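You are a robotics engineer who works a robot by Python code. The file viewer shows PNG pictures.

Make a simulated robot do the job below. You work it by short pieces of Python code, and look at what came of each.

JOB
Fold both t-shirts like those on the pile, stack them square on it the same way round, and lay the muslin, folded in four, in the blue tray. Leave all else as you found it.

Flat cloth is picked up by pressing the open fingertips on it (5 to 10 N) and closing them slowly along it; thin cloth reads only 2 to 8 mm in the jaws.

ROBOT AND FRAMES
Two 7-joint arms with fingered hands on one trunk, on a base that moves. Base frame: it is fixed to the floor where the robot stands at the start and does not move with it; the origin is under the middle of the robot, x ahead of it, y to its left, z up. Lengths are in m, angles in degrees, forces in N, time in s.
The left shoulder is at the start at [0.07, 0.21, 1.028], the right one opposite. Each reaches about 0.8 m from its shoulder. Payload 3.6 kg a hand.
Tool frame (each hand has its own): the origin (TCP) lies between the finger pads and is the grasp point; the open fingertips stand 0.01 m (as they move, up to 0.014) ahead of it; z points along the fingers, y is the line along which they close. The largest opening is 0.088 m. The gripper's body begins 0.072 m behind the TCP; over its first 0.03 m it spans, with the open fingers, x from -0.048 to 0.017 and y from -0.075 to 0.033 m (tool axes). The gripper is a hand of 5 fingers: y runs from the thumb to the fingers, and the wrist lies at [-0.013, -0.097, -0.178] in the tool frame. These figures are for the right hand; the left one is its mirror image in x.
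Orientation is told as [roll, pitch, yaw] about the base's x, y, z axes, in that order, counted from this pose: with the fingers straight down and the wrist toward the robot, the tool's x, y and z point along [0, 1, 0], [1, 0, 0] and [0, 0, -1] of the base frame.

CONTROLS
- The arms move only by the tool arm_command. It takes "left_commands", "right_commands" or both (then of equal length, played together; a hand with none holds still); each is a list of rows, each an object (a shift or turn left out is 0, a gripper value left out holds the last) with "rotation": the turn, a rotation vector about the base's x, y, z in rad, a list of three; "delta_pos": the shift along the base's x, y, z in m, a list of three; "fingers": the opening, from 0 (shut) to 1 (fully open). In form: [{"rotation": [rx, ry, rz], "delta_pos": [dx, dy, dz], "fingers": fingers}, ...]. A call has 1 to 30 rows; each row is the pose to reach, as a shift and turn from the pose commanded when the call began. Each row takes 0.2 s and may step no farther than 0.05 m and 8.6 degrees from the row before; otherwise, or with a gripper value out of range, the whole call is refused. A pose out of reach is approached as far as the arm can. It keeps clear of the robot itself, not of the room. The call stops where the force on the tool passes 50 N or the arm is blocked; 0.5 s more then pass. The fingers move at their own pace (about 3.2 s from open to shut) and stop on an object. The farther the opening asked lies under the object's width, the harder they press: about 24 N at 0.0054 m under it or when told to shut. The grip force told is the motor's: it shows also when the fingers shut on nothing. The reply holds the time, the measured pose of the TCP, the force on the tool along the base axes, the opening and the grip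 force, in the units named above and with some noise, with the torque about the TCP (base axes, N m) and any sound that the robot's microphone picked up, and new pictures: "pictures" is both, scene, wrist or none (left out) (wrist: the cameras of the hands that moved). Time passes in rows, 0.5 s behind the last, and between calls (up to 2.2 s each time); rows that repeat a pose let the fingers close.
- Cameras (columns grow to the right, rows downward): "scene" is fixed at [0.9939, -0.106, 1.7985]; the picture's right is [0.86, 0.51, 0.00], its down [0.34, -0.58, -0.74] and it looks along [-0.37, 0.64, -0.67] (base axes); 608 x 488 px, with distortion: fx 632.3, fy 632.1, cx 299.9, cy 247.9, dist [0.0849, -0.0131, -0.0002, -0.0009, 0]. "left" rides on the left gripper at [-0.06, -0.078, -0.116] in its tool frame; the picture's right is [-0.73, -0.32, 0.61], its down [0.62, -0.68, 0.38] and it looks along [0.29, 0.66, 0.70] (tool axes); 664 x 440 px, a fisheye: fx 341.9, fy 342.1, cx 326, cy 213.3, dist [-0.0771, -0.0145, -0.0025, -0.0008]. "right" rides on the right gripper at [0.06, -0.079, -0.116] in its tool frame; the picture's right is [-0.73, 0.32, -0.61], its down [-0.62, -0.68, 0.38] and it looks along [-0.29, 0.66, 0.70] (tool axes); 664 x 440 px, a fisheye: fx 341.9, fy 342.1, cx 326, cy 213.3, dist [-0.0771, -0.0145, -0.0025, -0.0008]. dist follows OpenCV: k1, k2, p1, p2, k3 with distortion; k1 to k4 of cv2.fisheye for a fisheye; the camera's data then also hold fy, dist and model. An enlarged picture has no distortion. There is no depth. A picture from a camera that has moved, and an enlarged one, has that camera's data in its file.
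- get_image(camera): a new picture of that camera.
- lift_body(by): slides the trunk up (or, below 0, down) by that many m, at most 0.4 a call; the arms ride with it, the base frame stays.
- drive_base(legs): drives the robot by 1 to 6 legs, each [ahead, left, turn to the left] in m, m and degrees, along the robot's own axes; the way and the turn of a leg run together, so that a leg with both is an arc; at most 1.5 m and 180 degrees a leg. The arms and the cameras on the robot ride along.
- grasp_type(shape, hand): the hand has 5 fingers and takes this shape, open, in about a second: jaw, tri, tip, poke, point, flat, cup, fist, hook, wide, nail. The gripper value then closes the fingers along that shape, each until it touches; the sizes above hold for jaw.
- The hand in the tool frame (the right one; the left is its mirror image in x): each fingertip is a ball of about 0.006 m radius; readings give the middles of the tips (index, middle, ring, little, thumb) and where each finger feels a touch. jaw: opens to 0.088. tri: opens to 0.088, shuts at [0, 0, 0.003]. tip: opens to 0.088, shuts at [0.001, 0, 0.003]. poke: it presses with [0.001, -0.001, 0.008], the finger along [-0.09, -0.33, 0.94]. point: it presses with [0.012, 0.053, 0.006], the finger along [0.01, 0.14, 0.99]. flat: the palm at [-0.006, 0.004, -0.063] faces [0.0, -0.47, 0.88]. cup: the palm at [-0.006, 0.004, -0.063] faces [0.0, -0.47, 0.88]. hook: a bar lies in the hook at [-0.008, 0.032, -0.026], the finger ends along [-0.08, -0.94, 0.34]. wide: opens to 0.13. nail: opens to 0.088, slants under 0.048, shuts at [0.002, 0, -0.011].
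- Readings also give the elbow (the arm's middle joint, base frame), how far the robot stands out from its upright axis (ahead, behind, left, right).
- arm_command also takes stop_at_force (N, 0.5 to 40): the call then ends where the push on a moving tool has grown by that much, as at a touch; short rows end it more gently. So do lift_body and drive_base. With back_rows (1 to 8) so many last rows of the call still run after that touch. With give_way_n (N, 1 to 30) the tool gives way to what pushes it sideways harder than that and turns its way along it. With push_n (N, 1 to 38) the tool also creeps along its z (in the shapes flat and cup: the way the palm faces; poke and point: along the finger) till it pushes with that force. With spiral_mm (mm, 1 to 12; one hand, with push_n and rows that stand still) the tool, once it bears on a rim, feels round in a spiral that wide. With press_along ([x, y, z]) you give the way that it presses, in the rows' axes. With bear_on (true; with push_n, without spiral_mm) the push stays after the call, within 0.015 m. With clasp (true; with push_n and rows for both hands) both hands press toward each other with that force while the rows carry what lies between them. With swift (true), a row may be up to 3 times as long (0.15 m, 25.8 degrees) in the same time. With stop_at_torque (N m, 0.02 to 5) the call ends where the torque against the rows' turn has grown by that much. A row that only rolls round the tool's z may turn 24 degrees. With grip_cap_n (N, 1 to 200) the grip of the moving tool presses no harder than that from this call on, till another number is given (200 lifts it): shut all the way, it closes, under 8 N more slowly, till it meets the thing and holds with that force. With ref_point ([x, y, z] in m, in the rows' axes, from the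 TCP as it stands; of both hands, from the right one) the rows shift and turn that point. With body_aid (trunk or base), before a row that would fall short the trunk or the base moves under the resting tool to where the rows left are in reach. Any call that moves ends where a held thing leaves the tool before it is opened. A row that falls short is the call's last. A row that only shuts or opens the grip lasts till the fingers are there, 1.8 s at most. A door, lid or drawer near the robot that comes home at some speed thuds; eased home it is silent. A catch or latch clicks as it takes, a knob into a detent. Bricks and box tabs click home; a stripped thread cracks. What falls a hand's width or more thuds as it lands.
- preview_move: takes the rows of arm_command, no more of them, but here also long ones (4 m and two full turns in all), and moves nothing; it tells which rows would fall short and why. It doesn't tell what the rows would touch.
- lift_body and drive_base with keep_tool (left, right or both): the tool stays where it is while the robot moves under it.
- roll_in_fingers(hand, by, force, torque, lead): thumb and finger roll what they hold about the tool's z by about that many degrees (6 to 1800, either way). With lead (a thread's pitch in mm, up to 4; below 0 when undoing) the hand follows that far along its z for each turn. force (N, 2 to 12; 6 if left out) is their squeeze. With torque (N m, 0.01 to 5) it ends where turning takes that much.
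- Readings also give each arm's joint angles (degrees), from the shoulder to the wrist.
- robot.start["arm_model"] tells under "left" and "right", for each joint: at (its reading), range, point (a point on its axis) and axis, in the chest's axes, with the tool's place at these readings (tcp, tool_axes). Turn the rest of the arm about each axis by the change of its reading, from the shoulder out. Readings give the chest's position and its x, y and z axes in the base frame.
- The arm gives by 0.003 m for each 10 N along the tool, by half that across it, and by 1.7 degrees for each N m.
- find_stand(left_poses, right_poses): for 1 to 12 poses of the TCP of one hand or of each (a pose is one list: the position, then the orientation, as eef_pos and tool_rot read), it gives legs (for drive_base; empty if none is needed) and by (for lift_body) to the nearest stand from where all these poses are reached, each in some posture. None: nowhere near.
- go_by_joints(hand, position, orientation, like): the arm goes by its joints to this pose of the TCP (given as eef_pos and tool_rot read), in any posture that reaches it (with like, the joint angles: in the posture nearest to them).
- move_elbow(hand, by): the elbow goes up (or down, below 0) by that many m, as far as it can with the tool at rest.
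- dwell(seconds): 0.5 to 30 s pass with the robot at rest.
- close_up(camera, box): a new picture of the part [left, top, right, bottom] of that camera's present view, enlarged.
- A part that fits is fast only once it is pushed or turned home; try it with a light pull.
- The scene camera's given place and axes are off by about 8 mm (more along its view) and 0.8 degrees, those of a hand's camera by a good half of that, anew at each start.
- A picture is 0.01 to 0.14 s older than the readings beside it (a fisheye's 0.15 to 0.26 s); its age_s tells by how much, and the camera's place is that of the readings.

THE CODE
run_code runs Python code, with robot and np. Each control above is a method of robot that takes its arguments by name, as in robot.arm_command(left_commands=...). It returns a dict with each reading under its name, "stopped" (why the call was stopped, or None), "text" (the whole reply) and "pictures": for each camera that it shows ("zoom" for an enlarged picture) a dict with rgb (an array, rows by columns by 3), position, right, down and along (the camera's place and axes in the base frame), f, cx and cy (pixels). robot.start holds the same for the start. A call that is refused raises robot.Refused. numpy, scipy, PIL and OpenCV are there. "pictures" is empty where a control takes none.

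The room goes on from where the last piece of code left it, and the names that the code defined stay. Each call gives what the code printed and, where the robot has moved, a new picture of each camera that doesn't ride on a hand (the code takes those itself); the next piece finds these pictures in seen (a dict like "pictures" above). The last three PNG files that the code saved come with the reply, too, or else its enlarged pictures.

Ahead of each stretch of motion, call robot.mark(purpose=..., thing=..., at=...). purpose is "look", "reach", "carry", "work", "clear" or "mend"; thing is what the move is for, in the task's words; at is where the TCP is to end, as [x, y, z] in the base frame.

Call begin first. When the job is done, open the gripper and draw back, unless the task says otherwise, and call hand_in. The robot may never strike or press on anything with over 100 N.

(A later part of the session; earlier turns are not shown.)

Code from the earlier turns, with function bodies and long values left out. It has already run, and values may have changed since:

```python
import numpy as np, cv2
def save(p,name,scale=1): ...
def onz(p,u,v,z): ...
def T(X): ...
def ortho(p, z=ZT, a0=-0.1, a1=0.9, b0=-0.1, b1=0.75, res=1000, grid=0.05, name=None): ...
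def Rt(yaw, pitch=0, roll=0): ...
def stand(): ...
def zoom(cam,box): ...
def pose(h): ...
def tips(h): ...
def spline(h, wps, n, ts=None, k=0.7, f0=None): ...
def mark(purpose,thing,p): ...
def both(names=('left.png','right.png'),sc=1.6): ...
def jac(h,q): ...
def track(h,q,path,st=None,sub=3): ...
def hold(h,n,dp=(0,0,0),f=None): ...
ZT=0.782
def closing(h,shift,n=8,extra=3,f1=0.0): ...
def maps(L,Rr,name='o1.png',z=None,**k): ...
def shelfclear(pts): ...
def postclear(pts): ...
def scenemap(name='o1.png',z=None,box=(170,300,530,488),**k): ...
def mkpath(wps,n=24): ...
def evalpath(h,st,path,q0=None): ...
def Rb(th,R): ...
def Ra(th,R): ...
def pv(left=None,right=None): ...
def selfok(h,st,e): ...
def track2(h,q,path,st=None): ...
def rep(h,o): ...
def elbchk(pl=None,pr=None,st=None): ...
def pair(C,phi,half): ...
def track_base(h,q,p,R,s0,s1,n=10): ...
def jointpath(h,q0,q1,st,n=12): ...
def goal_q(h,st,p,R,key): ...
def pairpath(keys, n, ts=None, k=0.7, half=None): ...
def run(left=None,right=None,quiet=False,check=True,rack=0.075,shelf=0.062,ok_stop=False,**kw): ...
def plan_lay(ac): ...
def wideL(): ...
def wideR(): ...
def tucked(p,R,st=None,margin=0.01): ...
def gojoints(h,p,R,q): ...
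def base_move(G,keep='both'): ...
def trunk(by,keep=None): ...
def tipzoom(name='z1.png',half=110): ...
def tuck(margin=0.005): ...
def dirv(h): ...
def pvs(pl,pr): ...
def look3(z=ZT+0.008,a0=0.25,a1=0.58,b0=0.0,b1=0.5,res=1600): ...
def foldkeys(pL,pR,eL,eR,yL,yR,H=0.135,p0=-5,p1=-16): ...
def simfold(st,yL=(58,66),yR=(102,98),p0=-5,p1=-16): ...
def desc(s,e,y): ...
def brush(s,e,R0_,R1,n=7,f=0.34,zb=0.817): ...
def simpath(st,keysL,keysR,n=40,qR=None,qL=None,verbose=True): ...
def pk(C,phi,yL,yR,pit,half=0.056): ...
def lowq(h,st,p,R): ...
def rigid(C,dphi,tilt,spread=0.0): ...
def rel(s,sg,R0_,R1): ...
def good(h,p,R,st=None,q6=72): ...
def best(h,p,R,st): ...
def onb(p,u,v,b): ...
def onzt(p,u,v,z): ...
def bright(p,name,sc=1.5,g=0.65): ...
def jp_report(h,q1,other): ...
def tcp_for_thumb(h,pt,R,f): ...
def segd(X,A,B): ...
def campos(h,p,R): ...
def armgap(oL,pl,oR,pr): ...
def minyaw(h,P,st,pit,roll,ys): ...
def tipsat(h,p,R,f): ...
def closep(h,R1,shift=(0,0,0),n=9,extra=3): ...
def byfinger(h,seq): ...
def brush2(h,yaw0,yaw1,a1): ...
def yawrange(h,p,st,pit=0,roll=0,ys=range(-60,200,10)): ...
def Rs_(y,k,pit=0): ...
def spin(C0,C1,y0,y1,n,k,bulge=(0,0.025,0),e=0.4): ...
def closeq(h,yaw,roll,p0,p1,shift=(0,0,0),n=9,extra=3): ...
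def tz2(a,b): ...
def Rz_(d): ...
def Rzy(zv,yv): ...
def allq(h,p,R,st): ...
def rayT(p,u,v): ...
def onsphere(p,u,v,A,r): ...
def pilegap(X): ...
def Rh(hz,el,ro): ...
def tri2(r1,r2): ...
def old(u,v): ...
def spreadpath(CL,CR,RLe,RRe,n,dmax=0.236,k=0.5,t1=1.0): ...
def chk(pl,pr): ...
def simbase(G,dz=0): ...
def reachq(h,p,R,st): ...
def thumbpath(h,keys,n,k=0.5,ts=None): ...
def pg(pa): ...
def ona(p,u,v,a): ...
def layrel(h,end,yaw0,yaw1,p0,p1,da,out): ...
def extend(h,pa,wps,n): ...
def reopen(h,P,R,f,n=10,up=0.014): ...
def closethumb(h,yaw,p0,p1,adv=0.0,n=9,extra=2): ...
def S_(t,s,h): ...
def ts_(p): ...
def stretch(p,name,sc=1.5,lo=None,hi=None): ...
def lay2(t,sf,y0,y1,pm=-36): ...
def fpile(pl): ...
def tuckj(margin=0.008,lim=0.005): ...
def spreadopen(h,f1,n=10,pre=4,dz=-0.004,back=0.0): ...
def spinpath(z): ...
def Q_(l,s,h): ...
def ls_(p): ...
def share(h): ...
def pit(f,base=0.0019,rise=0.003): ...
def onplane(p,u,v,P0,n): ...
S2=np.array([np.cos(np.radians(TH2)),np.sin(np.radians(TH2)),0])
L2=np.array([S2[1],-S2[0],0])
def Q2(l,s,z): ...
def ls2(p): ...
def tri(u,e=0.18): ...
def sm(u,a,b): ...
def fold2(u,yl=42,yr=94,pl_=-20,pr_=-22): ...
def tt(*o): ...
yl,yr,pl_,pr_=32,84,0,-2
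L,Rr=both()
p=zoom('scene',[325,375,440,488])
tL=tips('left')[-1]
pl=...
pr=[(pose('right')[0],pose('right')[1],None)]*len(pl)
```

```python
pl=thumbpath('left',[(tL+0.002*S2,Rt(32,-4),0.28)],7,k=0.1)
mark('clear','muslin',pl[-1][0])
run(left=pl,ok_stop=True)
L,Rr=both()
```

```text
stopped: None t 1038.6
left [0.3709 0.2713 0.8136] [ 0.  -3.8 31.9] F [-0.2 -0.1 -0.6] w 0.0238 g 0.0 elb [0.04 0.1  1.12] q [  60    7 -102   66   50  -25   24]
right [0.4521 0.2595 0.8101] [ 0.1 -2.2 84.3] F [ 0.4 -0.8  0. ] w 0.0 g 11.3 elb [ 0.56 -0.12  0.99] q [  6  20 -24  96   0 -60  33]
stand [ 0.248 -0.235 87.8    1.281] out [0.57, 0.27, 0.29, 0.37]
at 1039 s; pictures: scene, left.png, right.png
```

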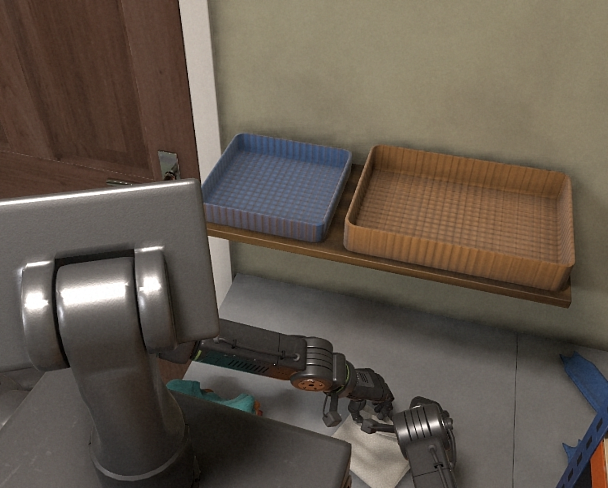

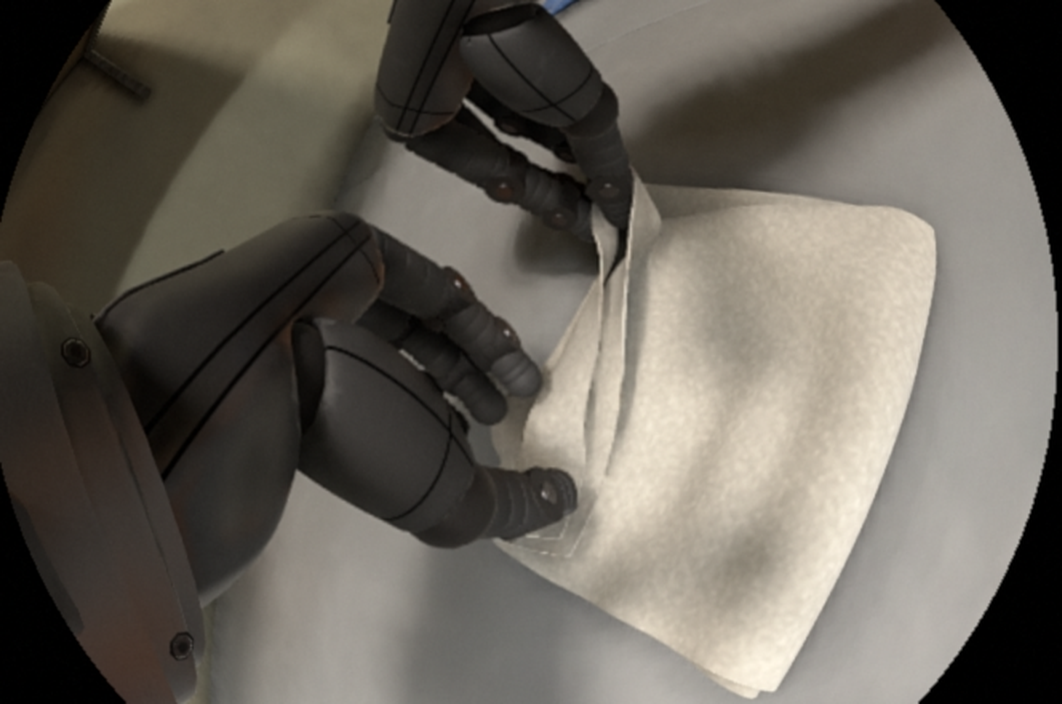

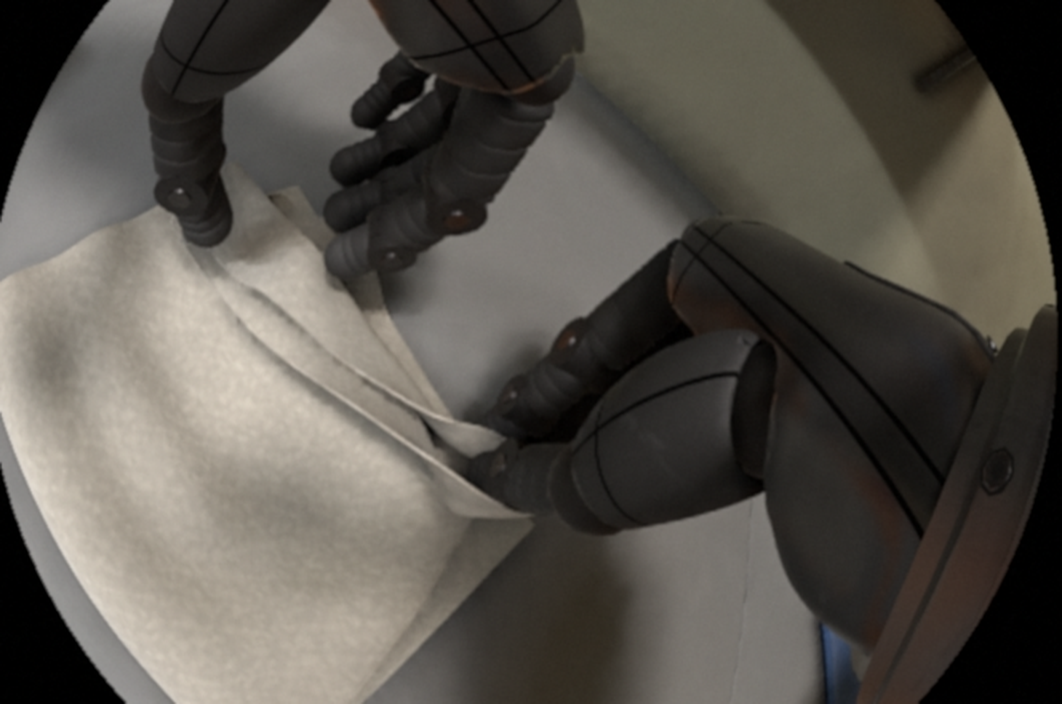

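```python
z=zoom('right',[70,70,260,260]); save(z,'z1.png',1)
z2=zoom('left',[280,220,430,370]); save(z2,'z2.png',1)
p=zoom('scene',[325,385,420,470]); save(p,'z3.png',1)
```

```text
at 1039 s; pictures: z1.png, z2.png, z3.png
```

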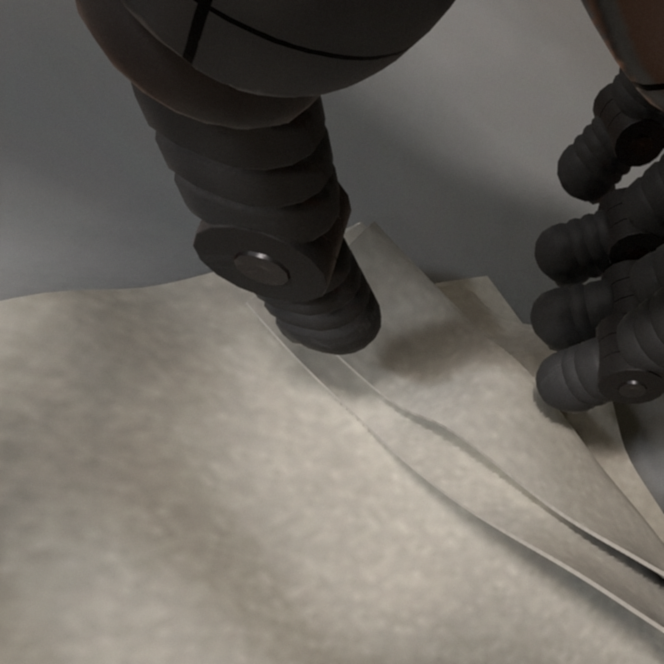

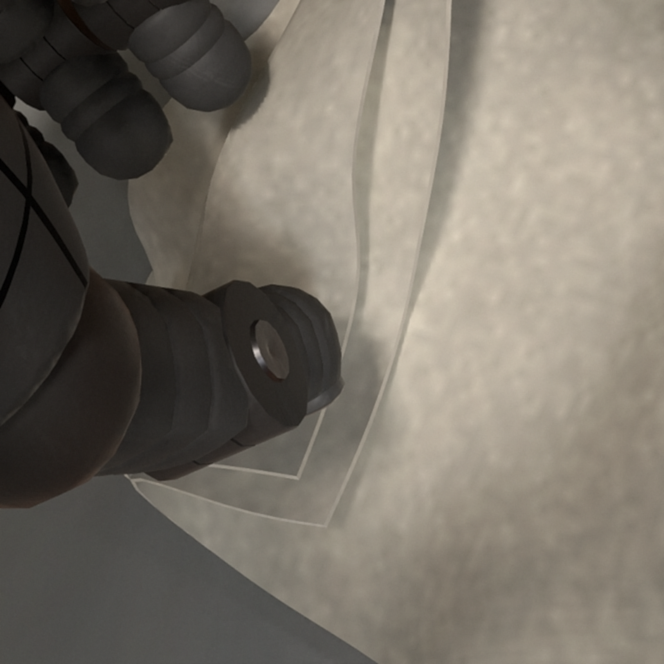

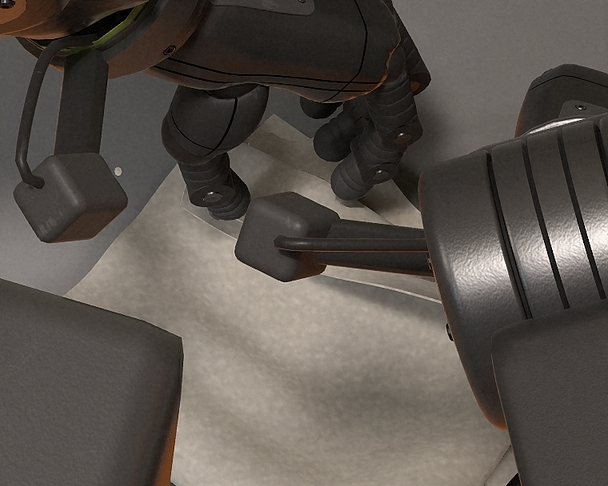

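```python
c1=tt((z,250,303),(z2,328,525),(p,183,207)); print('flap corner',c1,ls2(c1[0]))
c2=tt((z,368,222),(p,250,143)); print('loop left end',c2,ls2(c2[0]))
c3=tt((z,487,277),(p,275,114)); print('bottom corner',c3,ls2(c3[0]), ls2(T(onz(p,275,114,0.785))))
for u,v in[(935,235),(900,420),(830,600),(775,690),(755,697)]:
    print((u,v),[ls2(T(onz(L,u/1.6,v/1.6,zz))) for zz in (0.790,0.797)])
print(ls2(tips('left')[-1]),[ls2(x) for x in tips('left')[:3]])
```

```text
flap corner (array([0.3386, 0.2685, 0.7914]), [0.0008, 0.0013, 0.0019]) [-5.000e-04 -3.790e-02  7.914e-01]
loop left end (array([0.3574, 0.2618, 0.8394]), [0.0029, 0.0029]) [ 0.0195 -0.0378  0.8394]
bottom corner (array([0.361 , 0.3124, 0.7873]), [0.0007, 0.0007]) [0.0056 0.011  0.7873] [0.0053 0.0131 0.785 ]
(935, 235) [array([ 0.1171, -0.1237,  0.79  ]), array([ 0.1121, -0.124 ,  0.797 ])]
(900, 420) [array([ 0.0603, -0.1192,  0.79  ]), array([ 0.0582, -0.1197,  0.797 ])]
(830, 600) [array([ 0.0131, -0.1164,  0.79  ]), array([ 0.0135, -0.1172,  0.797 ])]
(775, 690) [array([-0.013 , -0.1145,  0.79  ]), array([-0.0114, -0.1152,  0.797 ])]
(755, 697) [array([-0.0166, -0.1102,  0.79  ]), array([-0.0148, -0.1114,  0.797 ])]
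[ 0.0164 -0.0378  0.8101] [array([ 0.0436, -0.0132,  0.8118]), array([ 0.0318, -0.0037,  0.8119]), array([0.0225, 0.0043, 0.8144])]
at 1039 s; pictures: none, as the robot has not moved
```

```python
pl=thumbpath('left',[(Q2(0.016,-0.037,0.8015),Rt(32,-10),0.28),(Q2(0.015,-0.012,0.8005),Rt(32,-15),0.28),(Q2(0.012,0.012,0.802),Rt(32,-15),0.28)],11,ts=[0.25,0.62,1.0])
pr=[(pose('right')[0],pose('right')[1],None)]*len(pl)
chk(pl,pr)
```

```text
every row is in reach
  left shelf 0.149 rack 0.333 q6 -23 q4 48..65 flags [] end [  65   -1 -120   48   62    1   27] [0.08 0.11 1.14]
  right shelf 0.210 rack 0.095 q6 -60 q4 96..96 flags [] end [  6  20 -24  96   0 -60  33] [ 0.56 -0.12  0.99]
armgap [0.132 0.096 0.083 0.059]
at 1039 s; pictures: scene
```

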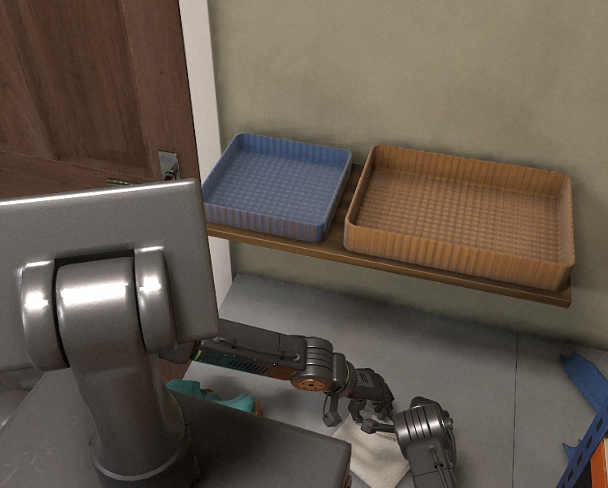

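```python
mark('work','muslin',pl[-1][0])
run(left=pl,ok_stop=True)
L,Rr=both()
p=zoom('scene',[325,385,420,470]); save(p,'z3.png',1)
```

```text
stopped: None t 1041.9
left [0.3823 0.3203 0.8098] [  0.  -15.1  31.8] F [ 0.4  0.3 -1.3] w 0.0238 g 0.0 elb [0.07 0.11 1.14] q [  64    1 -117   49   60   -1   26]
right [0.4522 0.2595 0.81  ] [ 0.1 -2.2 84.3] F [ 0.2 -0.7  0. ] w 0.0 g 11.9 elb [ 0.56 -0.12  0.99] q [  6  20 -24  96   0 -60  33]
stand [ 0.248 -0.235 87.8    1.281] out [0.62, 0.27, 0.27, 0.37]
at 1042 s; pictures: scene, left.png, right.png, z3.png
```

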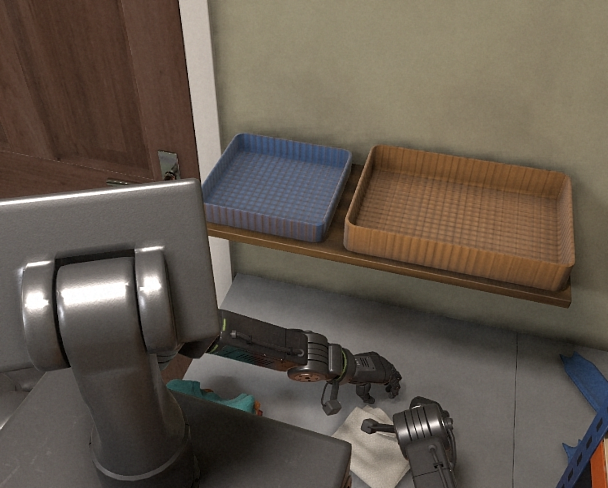

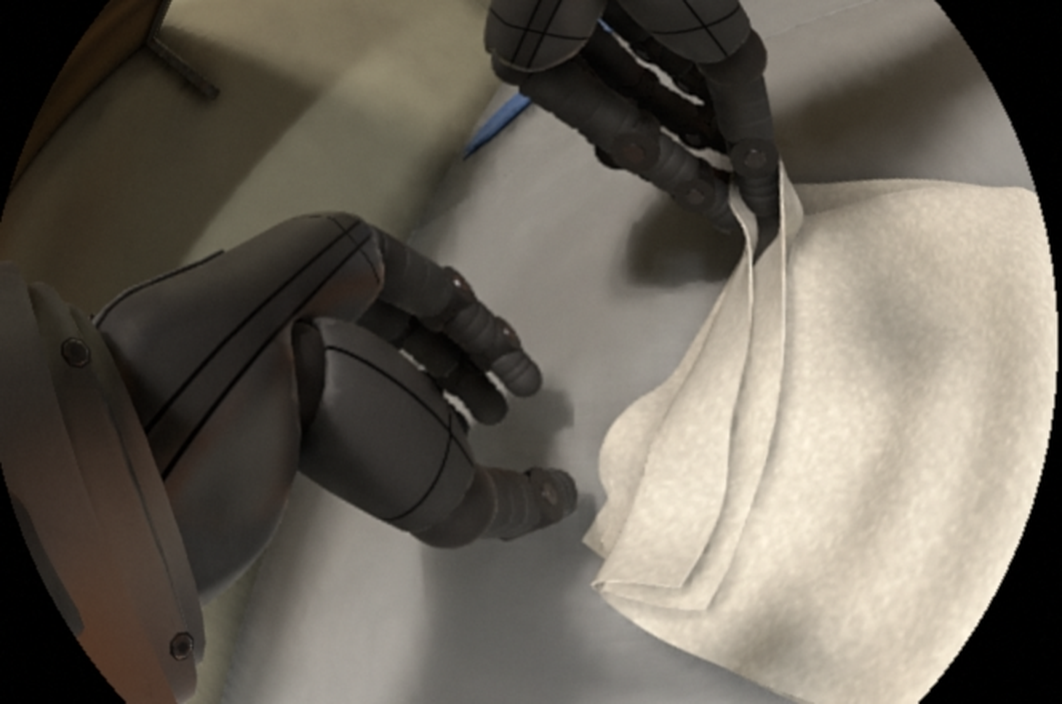

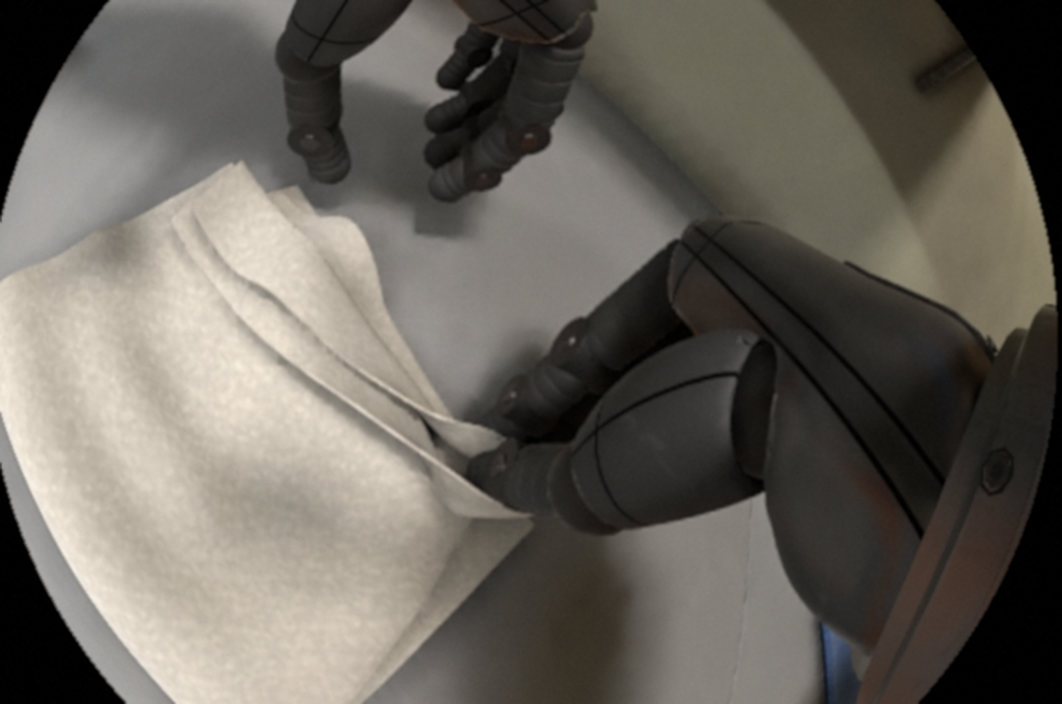

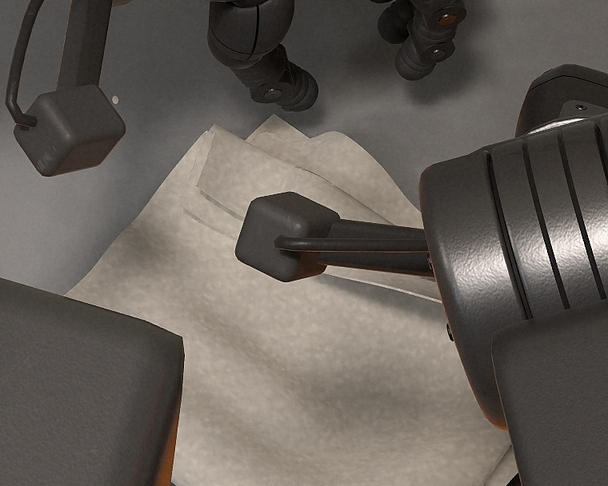

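```python
z=zoom('right',[90,80,330,320]); save(z,'z1.png',1.4)
z2=zoom('left',[330,140,560,400]); save(z2,'z2.png',1.4)
print(z['rgb'].shape,z2['rgb'].shape)
```

```text
(664, 664, 3) (664, 664, 3)
at 1042 s; pictures: z1.png, z2.png
```

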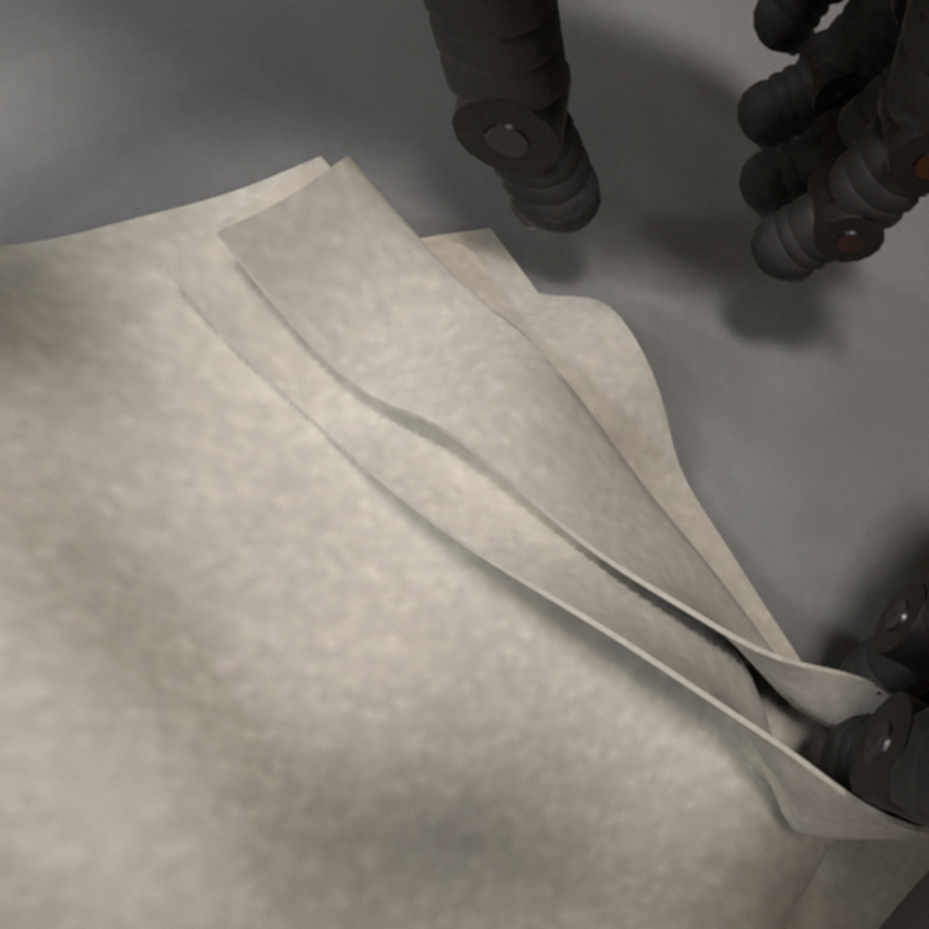

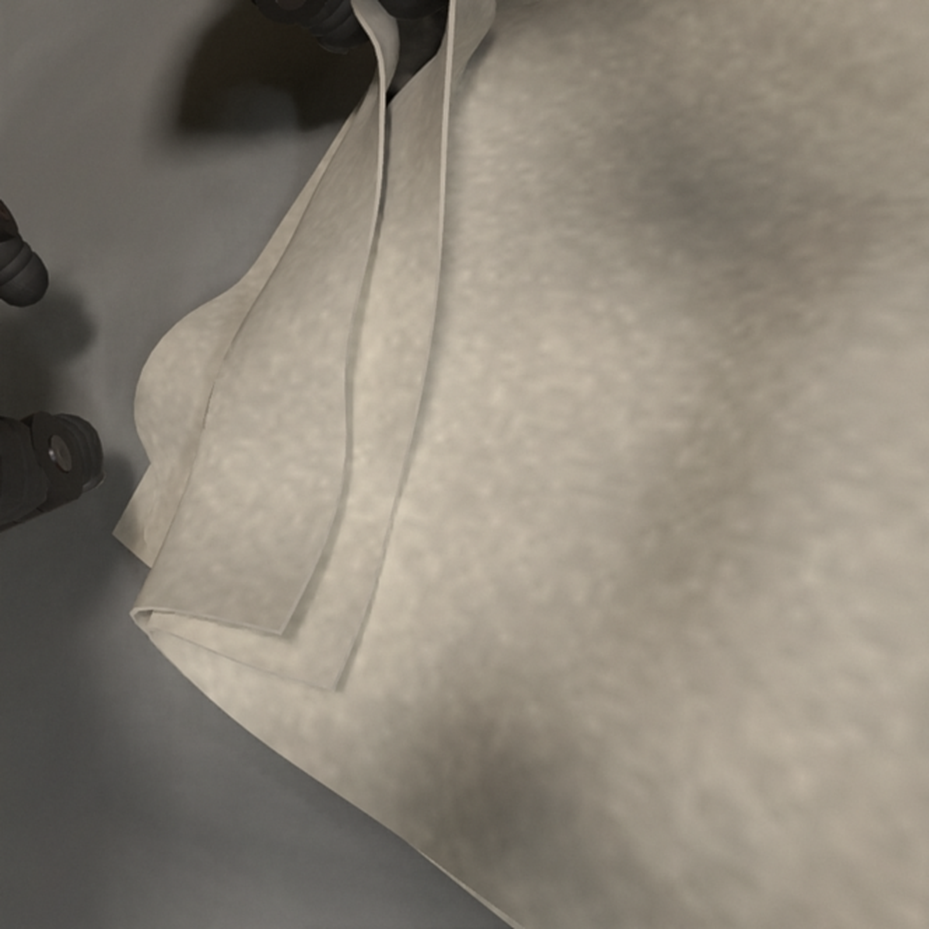

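```python
k=1/1.4
for nm,a,b in[('T corner',(218,233),(283,633)),('B corner',(165,266),(336,690)),('loop',(348,158),(132,612)),('C',(490,230),(114,535))]:
    c=tt((z,a[0]*k,a[1]*k),(z2,b[0]*k,b[1]*k)); print(nm,ls2(c[0]),c[1])
def curve(pa,ca,pb,cb):
    cb=np.array(cb,float); tb=np.linspace(0,len(cb)-1,120); CB=np.c_[np.interp(tb,range(len(cb)),cb[:,0]),np.interp(tb,range(len(cb)),cb[:,1])]
    def ray(p_,u,v):
        X=np.array(T(onz(p_,u,v,0.70)));Y=np.array(T(onz(p_,u,v,0.80))); return X,(Y-X)/np.linalg.norm(Y-X)
    RB=[ray(pb,u,v) for u,v in CB]
    for u,v in ca:
        X,d=ray(pa,u,v); best_=None
        for Y,e in RB:
            n=np.cross(d,e); dist=abs((Y-X)@n)/np.linalg.norm(n); t=np.linalg.solve(np.c_[d,-e,n],Y-X)[0]; P=X+t*d
            if 0.775<P[2]<0.84 and (best_ is None or dist<best_[0]): best_=(dist,P)
        if best_: print((round(u),round(v)),ls2(best_[1]),round(best_[0],4))
curve(z,np.array([(240,355),(330,440),(430,525),(520,582),(620,642),(720,708),(800,760)])*k,z2,np.array([(336,690),(375,580),(410,450),(433,330),(441,220),(445,100),(452,0)])*k)
print('T hem')
curve(z,np.array([(300,335),(370,398),(450,440),(540,508),(620,570),(720,632),(800,662)])*k,z2,np.array([(283,633),(335,520),(347,420),(355,320),(378,200),(383,80),(355,0)])*k)
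```

```text
T corner [ 7.000e-04 -3.370e-02  7.985e-01] [0.0007, 0.0007]
B corner [-0.0022 -0.0375  0.7893] [0.0008, 0.0008]
loop [-0.0077 -0.0081  0.7952] [0.0003, 0.0003]
C [0.001  0.0171 0.7786] [0.0003, 0.0003]
(171, 254) [ 0.0334 -0.0585  0.8357] 0.0001
(236, 314) [ 0.038  -0.0506  0.8209] 0.0001
(307, 375) [ 0.0476 -0.042   0.8072] 0.0001
(371, 416) [ 0.0595 -0.0401  0.8107] 0.0001
(443, 459) [ 0.0727 -0.0387  0.8163] 0.0001
(514, 506) [ 0.0866 -0.0353  0.8178] 0.0
(571, 543) [ 0.101  -0.0259  0.8089] 0.0015
T hem
(214, 239) [ 0.0243 -0.0427  0.8156] 0.0
(264, 284) [ 0.028  -0.0331  0.8   ] 0.0
(321, 314) [ 0.0424 -0.0382  0.8169] 0.0
(386, 363) [ 0.055  -0.0373  0.8203] 0.0
(443, 407) [ 0.0657 -0.0297  0.8123] 0.0
(514, 451) [ 0.0801 -0.0252  0.8134] 0.0001
(571, 473) [ 0.0907 -0.0188  0.8138] 0.0001
at 1042 s; pictures: none, as the robot has not moved
```

```python
tR=tips('right')[-1]; print(ls2(tR))
pr=thumbpath('right',[(tR+0.002*S2,Rt(84,-6),0.30),(tR+0.016*S2+[0,0,0.008],Rt(83,-10),0.32),(tR+0.024*S2+0.004*L2+[0,0,0.035],Rt(80,-16),0.32)],14,ts=[0.45,0.72,1.0],k=0.3)
pL,RL=pose('left')
pl=spline('left',[(pL+np.array([-0.02,-0.01,0.03]),Rt(34,-15),0.28),(np.array([0.325,0.25,0.865]),Rt(42,-15),0.32)],14)
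chk(pl,pr); print(pg(pl) if 'pg' in globals() else '', fpile(pl))
```

```text
[ 0.109  -0.0159  0.806 ]
every row is in reach
  left shelf 0.144 rack 0.353 q6 -36 q4 50..93 flags [] end [ 44  24 -81  93  17 -36  40] [-0.05  0.05  1.07]
  right shelf 0.198 rack 0.095 q6 -59 q4 94..99 flags [] end [  4  17 -21  99 -13 -52  40] [ 0.55 -0.13  0.99]
armgap [0.135 0.098 0.093 0.071]
0.05338195577223715 0.108
at 1042 s; pictures: scene
```

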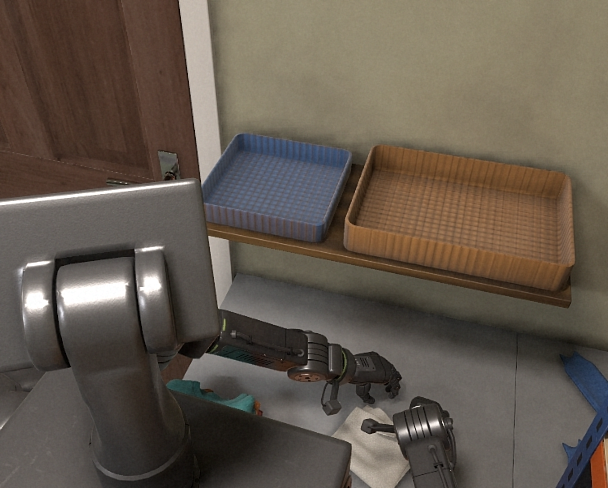

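```python
mark('clear','muslin',pr[-1][0])
run(left=pl,right=pr,rack=0.09,ok_stop=True)
L,Rr=both()
p=zoom('scene',[325,385,435,488]); save(p,'z3.png',1)
```

```text
stopped: None t 1045.8
left [0.3246 0.2492 0.8644] [ -0.1 -14.9  42. ] F [-0.4  0.5 -1.7] w 0.0282 g 0.1 elb [-0.05  0.05  1.07] q [ 44  24 -80  93  16 -36  40]
right [0.4643 0.2919 0.8486] [ -0.1 -15.9  79.9] F [ 0.1 -0.9 -0.6] w 0.0253 g 0.1 elb [ 0.54 -0.13  0.99] q [  4  17 -21  99 -13 -52  39]
stand [ 0.248 -0.235 87.8    1.281] out [0.58, 0.27, 0.38, 0.36]
at 1046 s; pictures: scene, left.png, right.png, z3.png
```

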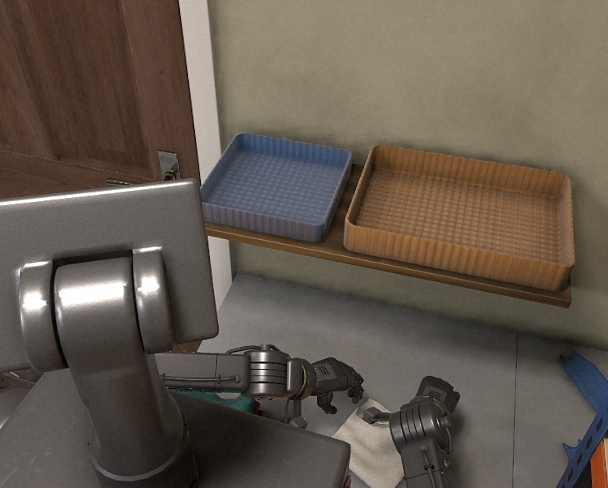

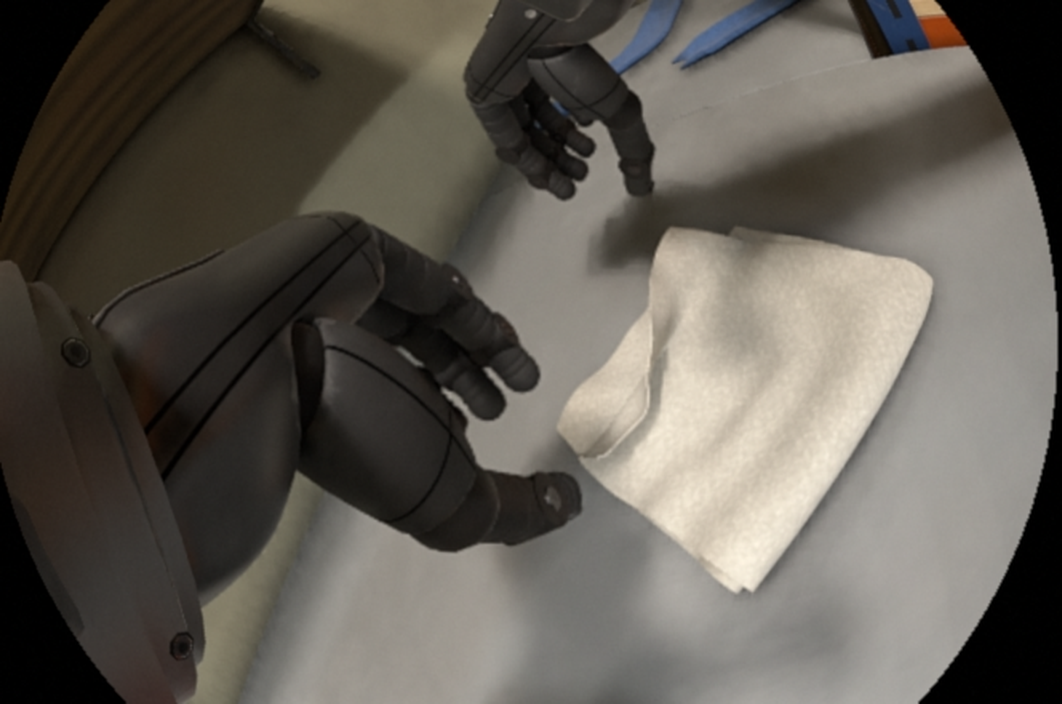

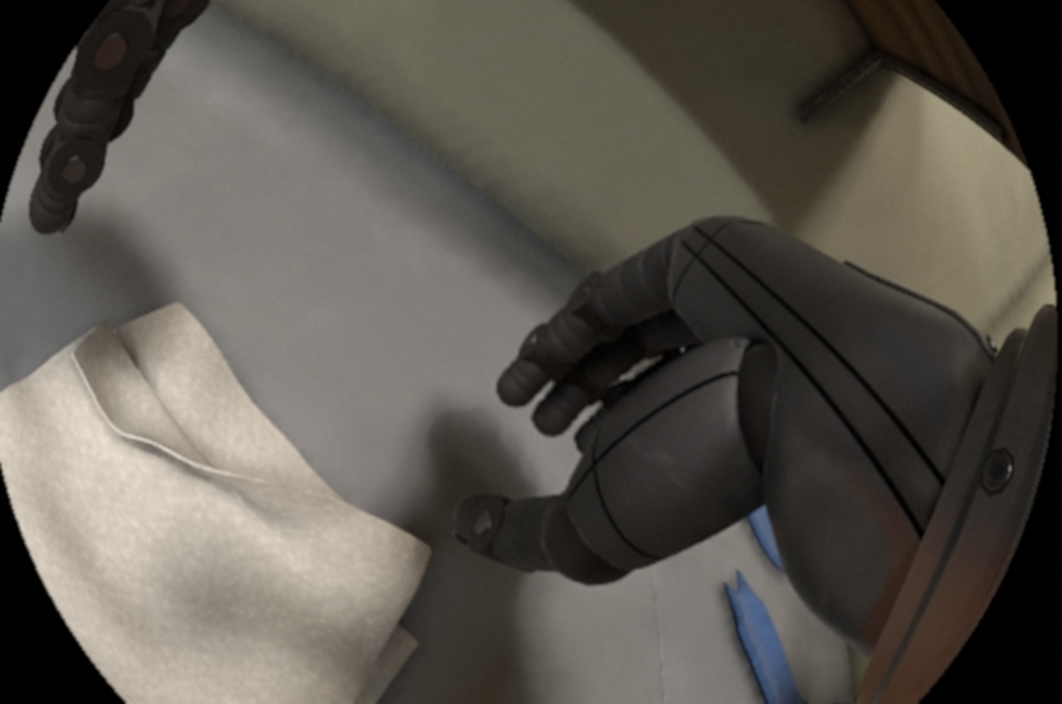

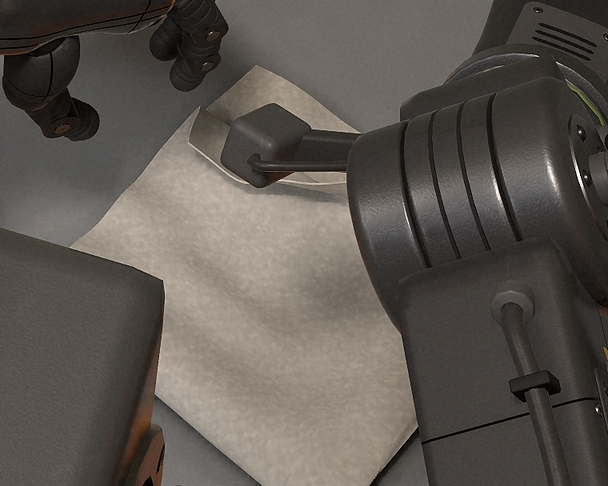

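```python
ortho(L,z=0.792,a0=0.27,a1=0.53,b0=0.12,b1=0.37,res=2800,grid=0.02,name='o.png')
ortho(Rr,z=0.790,a0=0.27,a1=0.53,b0=0.12,b1=0.37,res=2800,grid=0.02,name='o2.png')
z2=zoom('left',[330,120,600,390]); save(z2,'z2.png',1.4)
```

```text
at 1046 s; pictures: o.png, o2.png, z2.png
```

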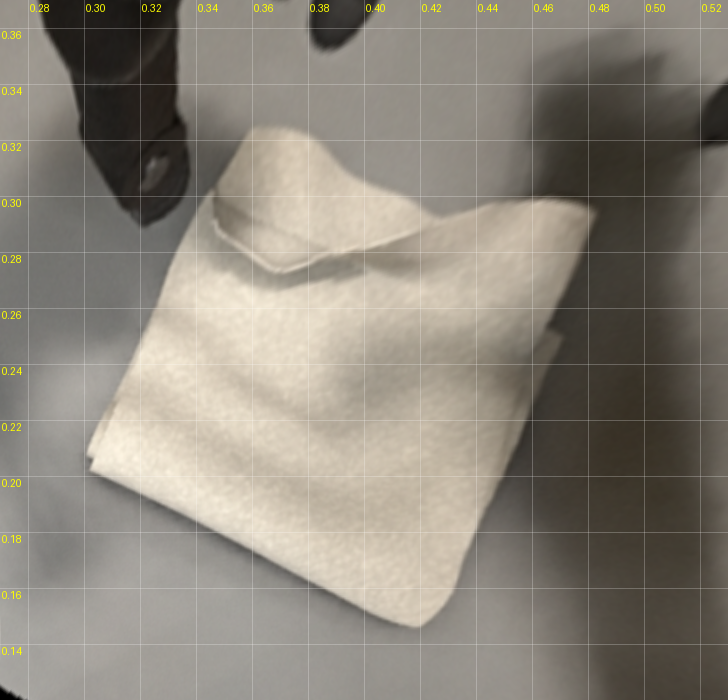

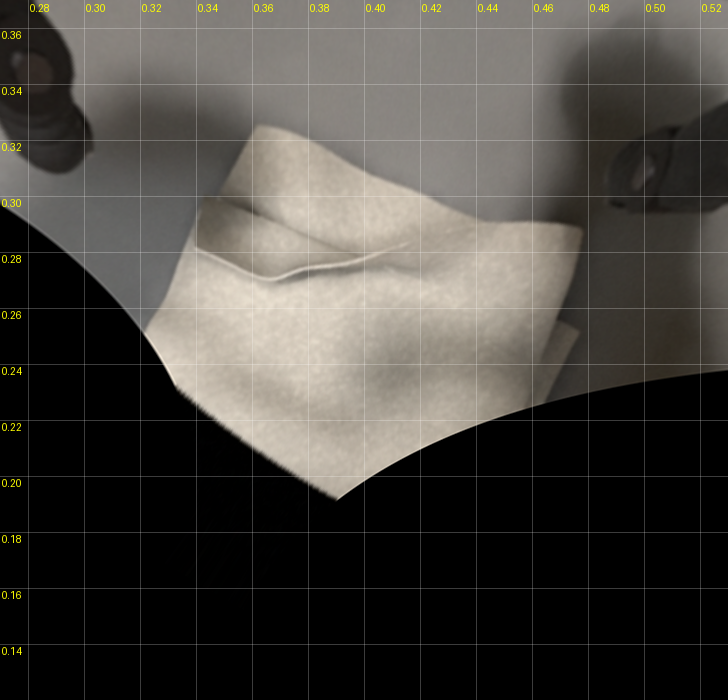

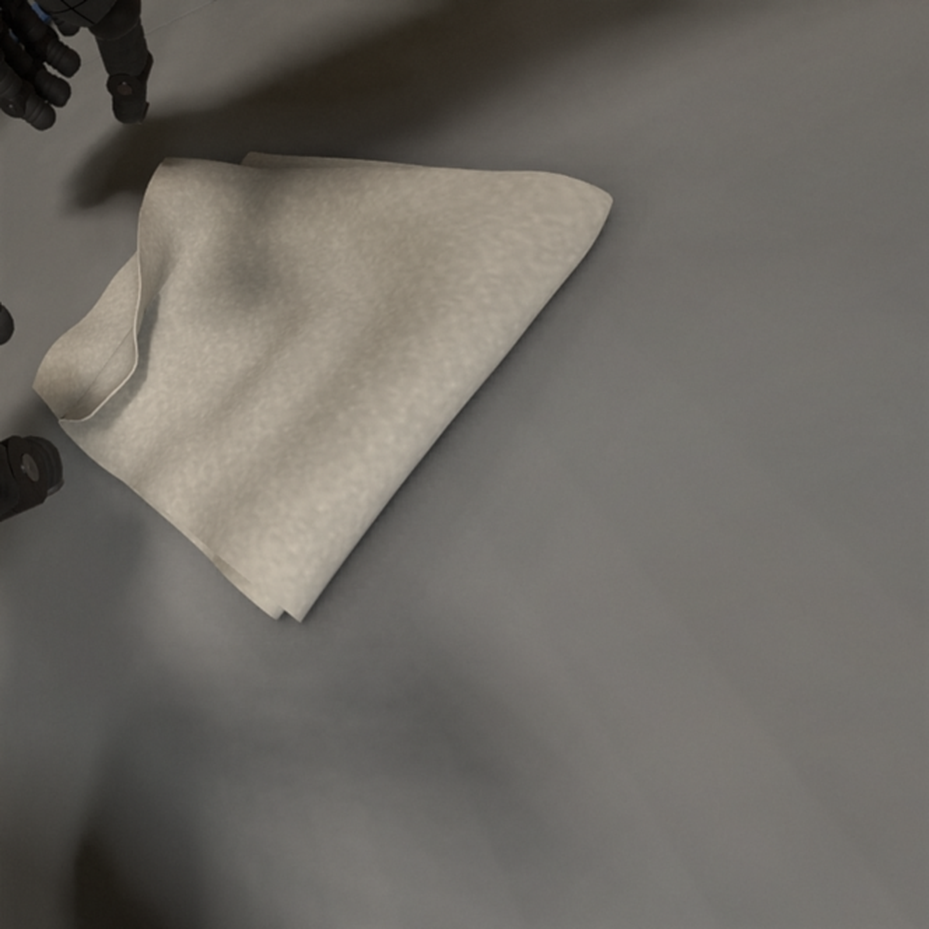

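```python
st=list(stand()); st[3]=1.397
for P,y,pi in[((0.145,0.33,1.33),90,-45),((0.145,0.33,1.33),85,-55),((0.145,0.40,1.325),90,-45),((0.145,0.48,1.31),90,-40),((0.145,0.50,1.27),90,-35),((0.145,0.46,1.21),90,-25),((0.145,0.41,1.145),90,-10),((0.145,0.41,1.145),90,-15),((0.145,0.41,1.145),85,-10),((0.25,0.22,1.2),75,-40)]:
    print(P,y,pi,reachq('left',np.array(P),Rt(y,pi),st))
```

```text
(0.145, 0.33, 1.33) 90 -45 (10, 129, -77, -74)
(0.145, 0.33, 1.33) 85 -55 (32, 130, -77, -57)
(0.145, 0.4, 1.325) 90 -45 (49, 113, -73, -63)
(0.145, 0.48, 1.31) 90 -40 (61, 91, -62, 52)
(0.145, 0.5, 1.27) 90 -35 (68, 82, -59, 51)
(0.145, 0.46, 1.21) 90 -25 (74, 88, -67, 61)
(0.145, 0.41, 1.145) 90 -10 (65, 90, -77, 74)
(0.145, 0.41, 1.145) 90 -15 (74, 93, -74, 69)
(0.145, 0.41, 1.145) 85 -10 (77, 90, -77, 73)
(0.25, 0.22, 1.2) 75 -40 (24, 136, -77, 77)
at 1046 s; pictures: none, as the robot has not moved
```

```python
YP=68; hp=np.array([np.cos(np.radians(YP)),np.sin(np.radians(YP)),0]); lp=np.array([hp[1],-hp[0],0])
FM=np.array([0.364,0.1725,0])
Rp=Rt(YP,-9); FP=0.27
thp=FM-0.011*hp+[0,0,0.808]
pl=spline('left',[(np.array([0.335,0.205,0.855]),Rt(54,-12),0.3),(tcp_for_thumb('left',thp,Rp,FP),Rp,FP)],16,ts=[0.6,1.0])
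pr=spline('right',[(np.array([0.505,0.23,0.87]),Rt(70,-18),0.32),(np.array([0.515,0.12,0.885]),Rt(62,-20),0.32)],16,ts=[0.35,1.0])
chk(pl,pr); print(pg(pl),fpile(pl))
print([round(float(np.linalg.norm(campos('left',a[0],a[1])-campos('right',b[0],b[1]))),3) for a,b in zip(pl,pr)])
```

```text
every row is in reach
  left shelf 0.186 rack 0.295 q6 -63 q4 89..99 flags [] end [ 26   8 -75  89 -13 -63  64] [ 0.03 -0.02  1.01]
  right shelf 0.200 rack 0.100 q6 -59 q4 100..130 flags [] end [-30  15 -11 130 -36 -59  54] [ 0.53 -0.3   1.01]
armgap [0.111 0.101 0.144 0.057]
0.05308156766135194 0.113
[0.12, 0.12, 0.121, 0.12, 0.119, 0.114, 0.107, 0.1, 0.092, 0.082, 0.072, 0.064, 0.059, 0.057, 0.058, 0.06]
at 1046 s; pictures: scene
```

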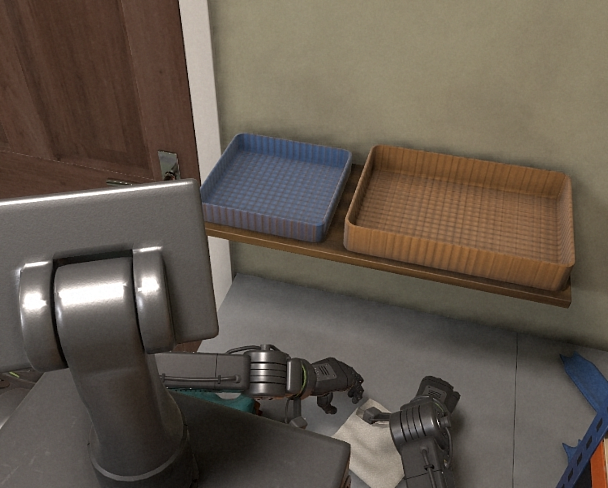

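```python
pr=spline('right',[(np.array([0.515,0.22,0.87]),Rt(72,-20),0.32),(np.array([0.53,0.085,0.875]),Rt(69,-24),0.32)],16,ts=[0.35,1.0])
chk(pl,pr); print(pg(pl),fpile(pl))
print([round(float(np.linalg.norm(campos('left',a[0],a[1])-campos('right',b[0],b[1]))),3) for a,b in zip(pl,pr)])
print(campos('left',*pl[-1][:2]),campos('right',*pr[-1][:2]))
```

```text
every row is in reach
  left shelf 0.186 rack 0.295 q6 -63 q4 89..99 flags [] end [ 26   8 -75  89 -13 -63  64] [ 0.03 -0.02  1.01]
  right shelf 0.200 rack 0.087 q6 -53 q4 100..131 flags [] end [-42  17  -5 131 -38 -41  58] [ 0.54 -0.35  1.04]
armgap [0.135 0.106 0.144 0.087]
0.05308156766135194 0.113
[0.12, 0.122, 0.123, 0.124, 0.124, 0.121, 0.116, 0.111, 0.106, 0.1, 0.094, 0.089, 0.087, 0.088, 0.089, 0.091]
[0.38611638 0.06707192 0.91504305] [ 0.43121341 -0.00492219  0.94883908]
at 1046 s; pictures: scene
```

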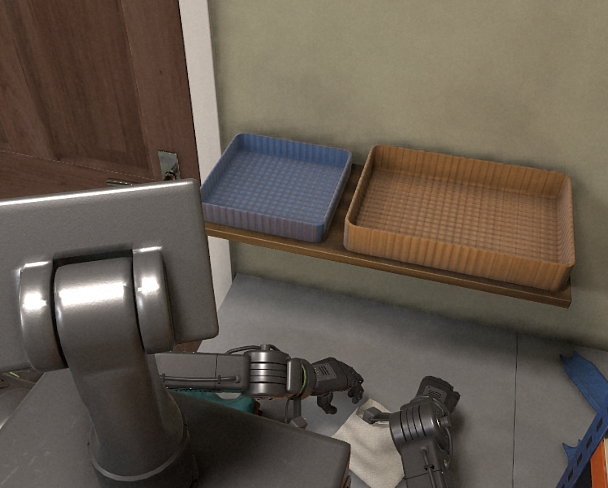

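```python
for e,y,pi in[((0.515,0.075,0.87),66,-22),((0.51,0.07,0.865),64,-24),((0.505,0.06,0.86),66,-24),((0.51,0.06,0.86),60,-26)]:
    pr=spline('right',[(np.array([0.505,0.22,0.865]),Rt(70,-20),0.32),(np.array(e),Rt(y,pi),0.32)],16,ts=[0.35,1.0])
    print(e,y,pi); chk(pl,pr); print(np.round(campos('right',*pr[-1][:2]),3))
```

```text
(0.515, 0.075, 0.87) 66 -22
every row is in reach
  left shelf 0.186 rack 0.295 q6 -63 q4 89..99 flags [] end [ 26   8 -75  89 -13 -63  64] [ 0.03 -0.02  1.01]
  right shelf 0.201 rack 0.099 q6 -54 q4 100..131 flags [] end [-42  15  -9 131 -42 -46  59] [ 0.53 -0.35  1.04]
armgap [0.121 0.105 0.143 0.073]
[ 0.413 -0.007  0.948]
(0.51, 0.07, 0.865) 64 -24
every row is in reach
  left shelf 0.186 rack 0.295 q6 -63 q4 89..99 flags [] end [ 26   8 -75  89 -13 -63  64] [ 0.03 -0.02  1.01]
  right shelf 0.200 rack 0.100 q6 -54 q4 100..130 flags [] end [-43  12 -10 130 -50 -44  64] [ 0.51 -0.36  1.04]
armgap [0.116 0.105 0.144 0.068]
[ 0.404 -0.011  0.939]
(0.505, 0.06, 0.86) 66 -24
every row is in reach
  left shelf 0.186 rack 0.295 q6 -63 q4 89..99 flags [] end [ 26   8 -75  89 -13 -63  64] [ 0.03 -0.02  1.01]
  right shelf 0.200 rack 0.100 q6 -54 q4 100..129 flags [] end [-45  12 -10 129 -52 -41  65] [ 0.51 -0.37  1.05]
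armgap [0.118 0.105 0.144 0.072]
[ 0.402 -0.025  0.934]
(0.51, 0.06, 0.86) 60 -26
every row is in reach
  left shelf 0.186 rack 0.295 q6 -63 q4 89..99 flags [] end [ 26   8 -75  89 -13 -63  64] [ 0.03 -0.02  1.01]
  right shelf 0.200 rack 0.101 q6 -54 q4 100..128 flags [] end [-45   8 -10 128 -59 -43  70] [ 0.49 -0.37  1.04]
armgap [0.117 0.105 0.144 0.066]
[ 0.397 -0.016  0.93 ]
at 1046 s; pictures: scene
```

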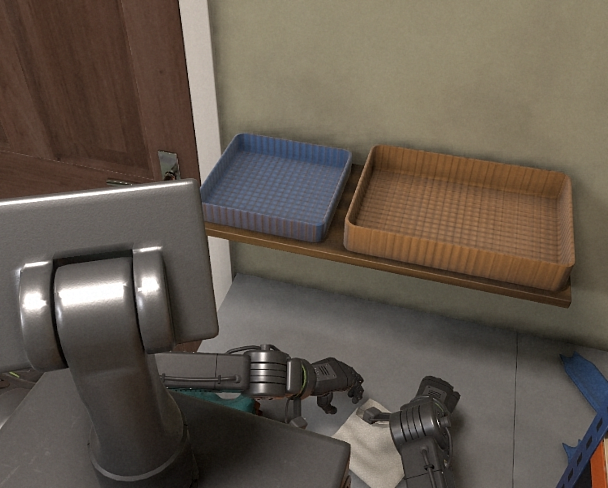

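```python
pr=spline('right',[(np.array([0.508,0.21,0.865]),Rt(70,-20),0.32),(np.array([0.512,0.055,0.86]),Rt(64,-25),0.32)],16,ts=[0.35,1.0])
chk(pl,pr)
mark('reach','muslin',pl[-1][0])
run(left=pl,right=pr,rack=0.09)
L,Rr=both()
p=zoom('scene',[325,385,435,488]); save(p,'z3.png',1)
print(tips('left'))
```

```text
every row is in reach
  left shelf 0.186 rack 0.295 q6 -63 q4 89..99 flags [] end [ 26   8 -75  89 -13 -63  64] [ 0.03 -0.02  1.01]
  right shelf 0.201 rack 0.098 q6 -54 q4 100..129 flags [] end [-46  10  -8 129 -55 -40  67] [ 0.5  -0.38  1.05]
armgap [0.125 0.105 0.144 0.08 ]
stopped: None t 1050.2
left [0.3671 0.1786 0.8131] [ 0.1 -9.1 68. ] F [-0.6  1.  -0.9] w 0.0247 g 0.0 elb [ 0.03 -0.02  1.  ] q [ 25   8 -74  89 -14 -63  63]
right [0.5112 0.0551 0.861 ] [  0.  -25.1  64.2] F [-0.1 -1.  -0.5] w 0.0253 g 0.0 elb [ 0.51 -0.38  1.05] q [-46  12 -10 129 -55 -42  69]
stand [ 0.248 -0.235 87.8    1.281] out [0.47, 0.27, 0.29, 0.33]
[[0.37799181 0.19329401 0.81258556]
 [0.36523269 0.19935212 0.81304843]
 [0.35229922 0.20523307 0.81620911]
 [0.34077323 0.20896007 0.82601731]
 [0.35981691 0.16111693 0.80804144]]
at 1050 s; pictures: scene, left.png, right.png, z3.png
```

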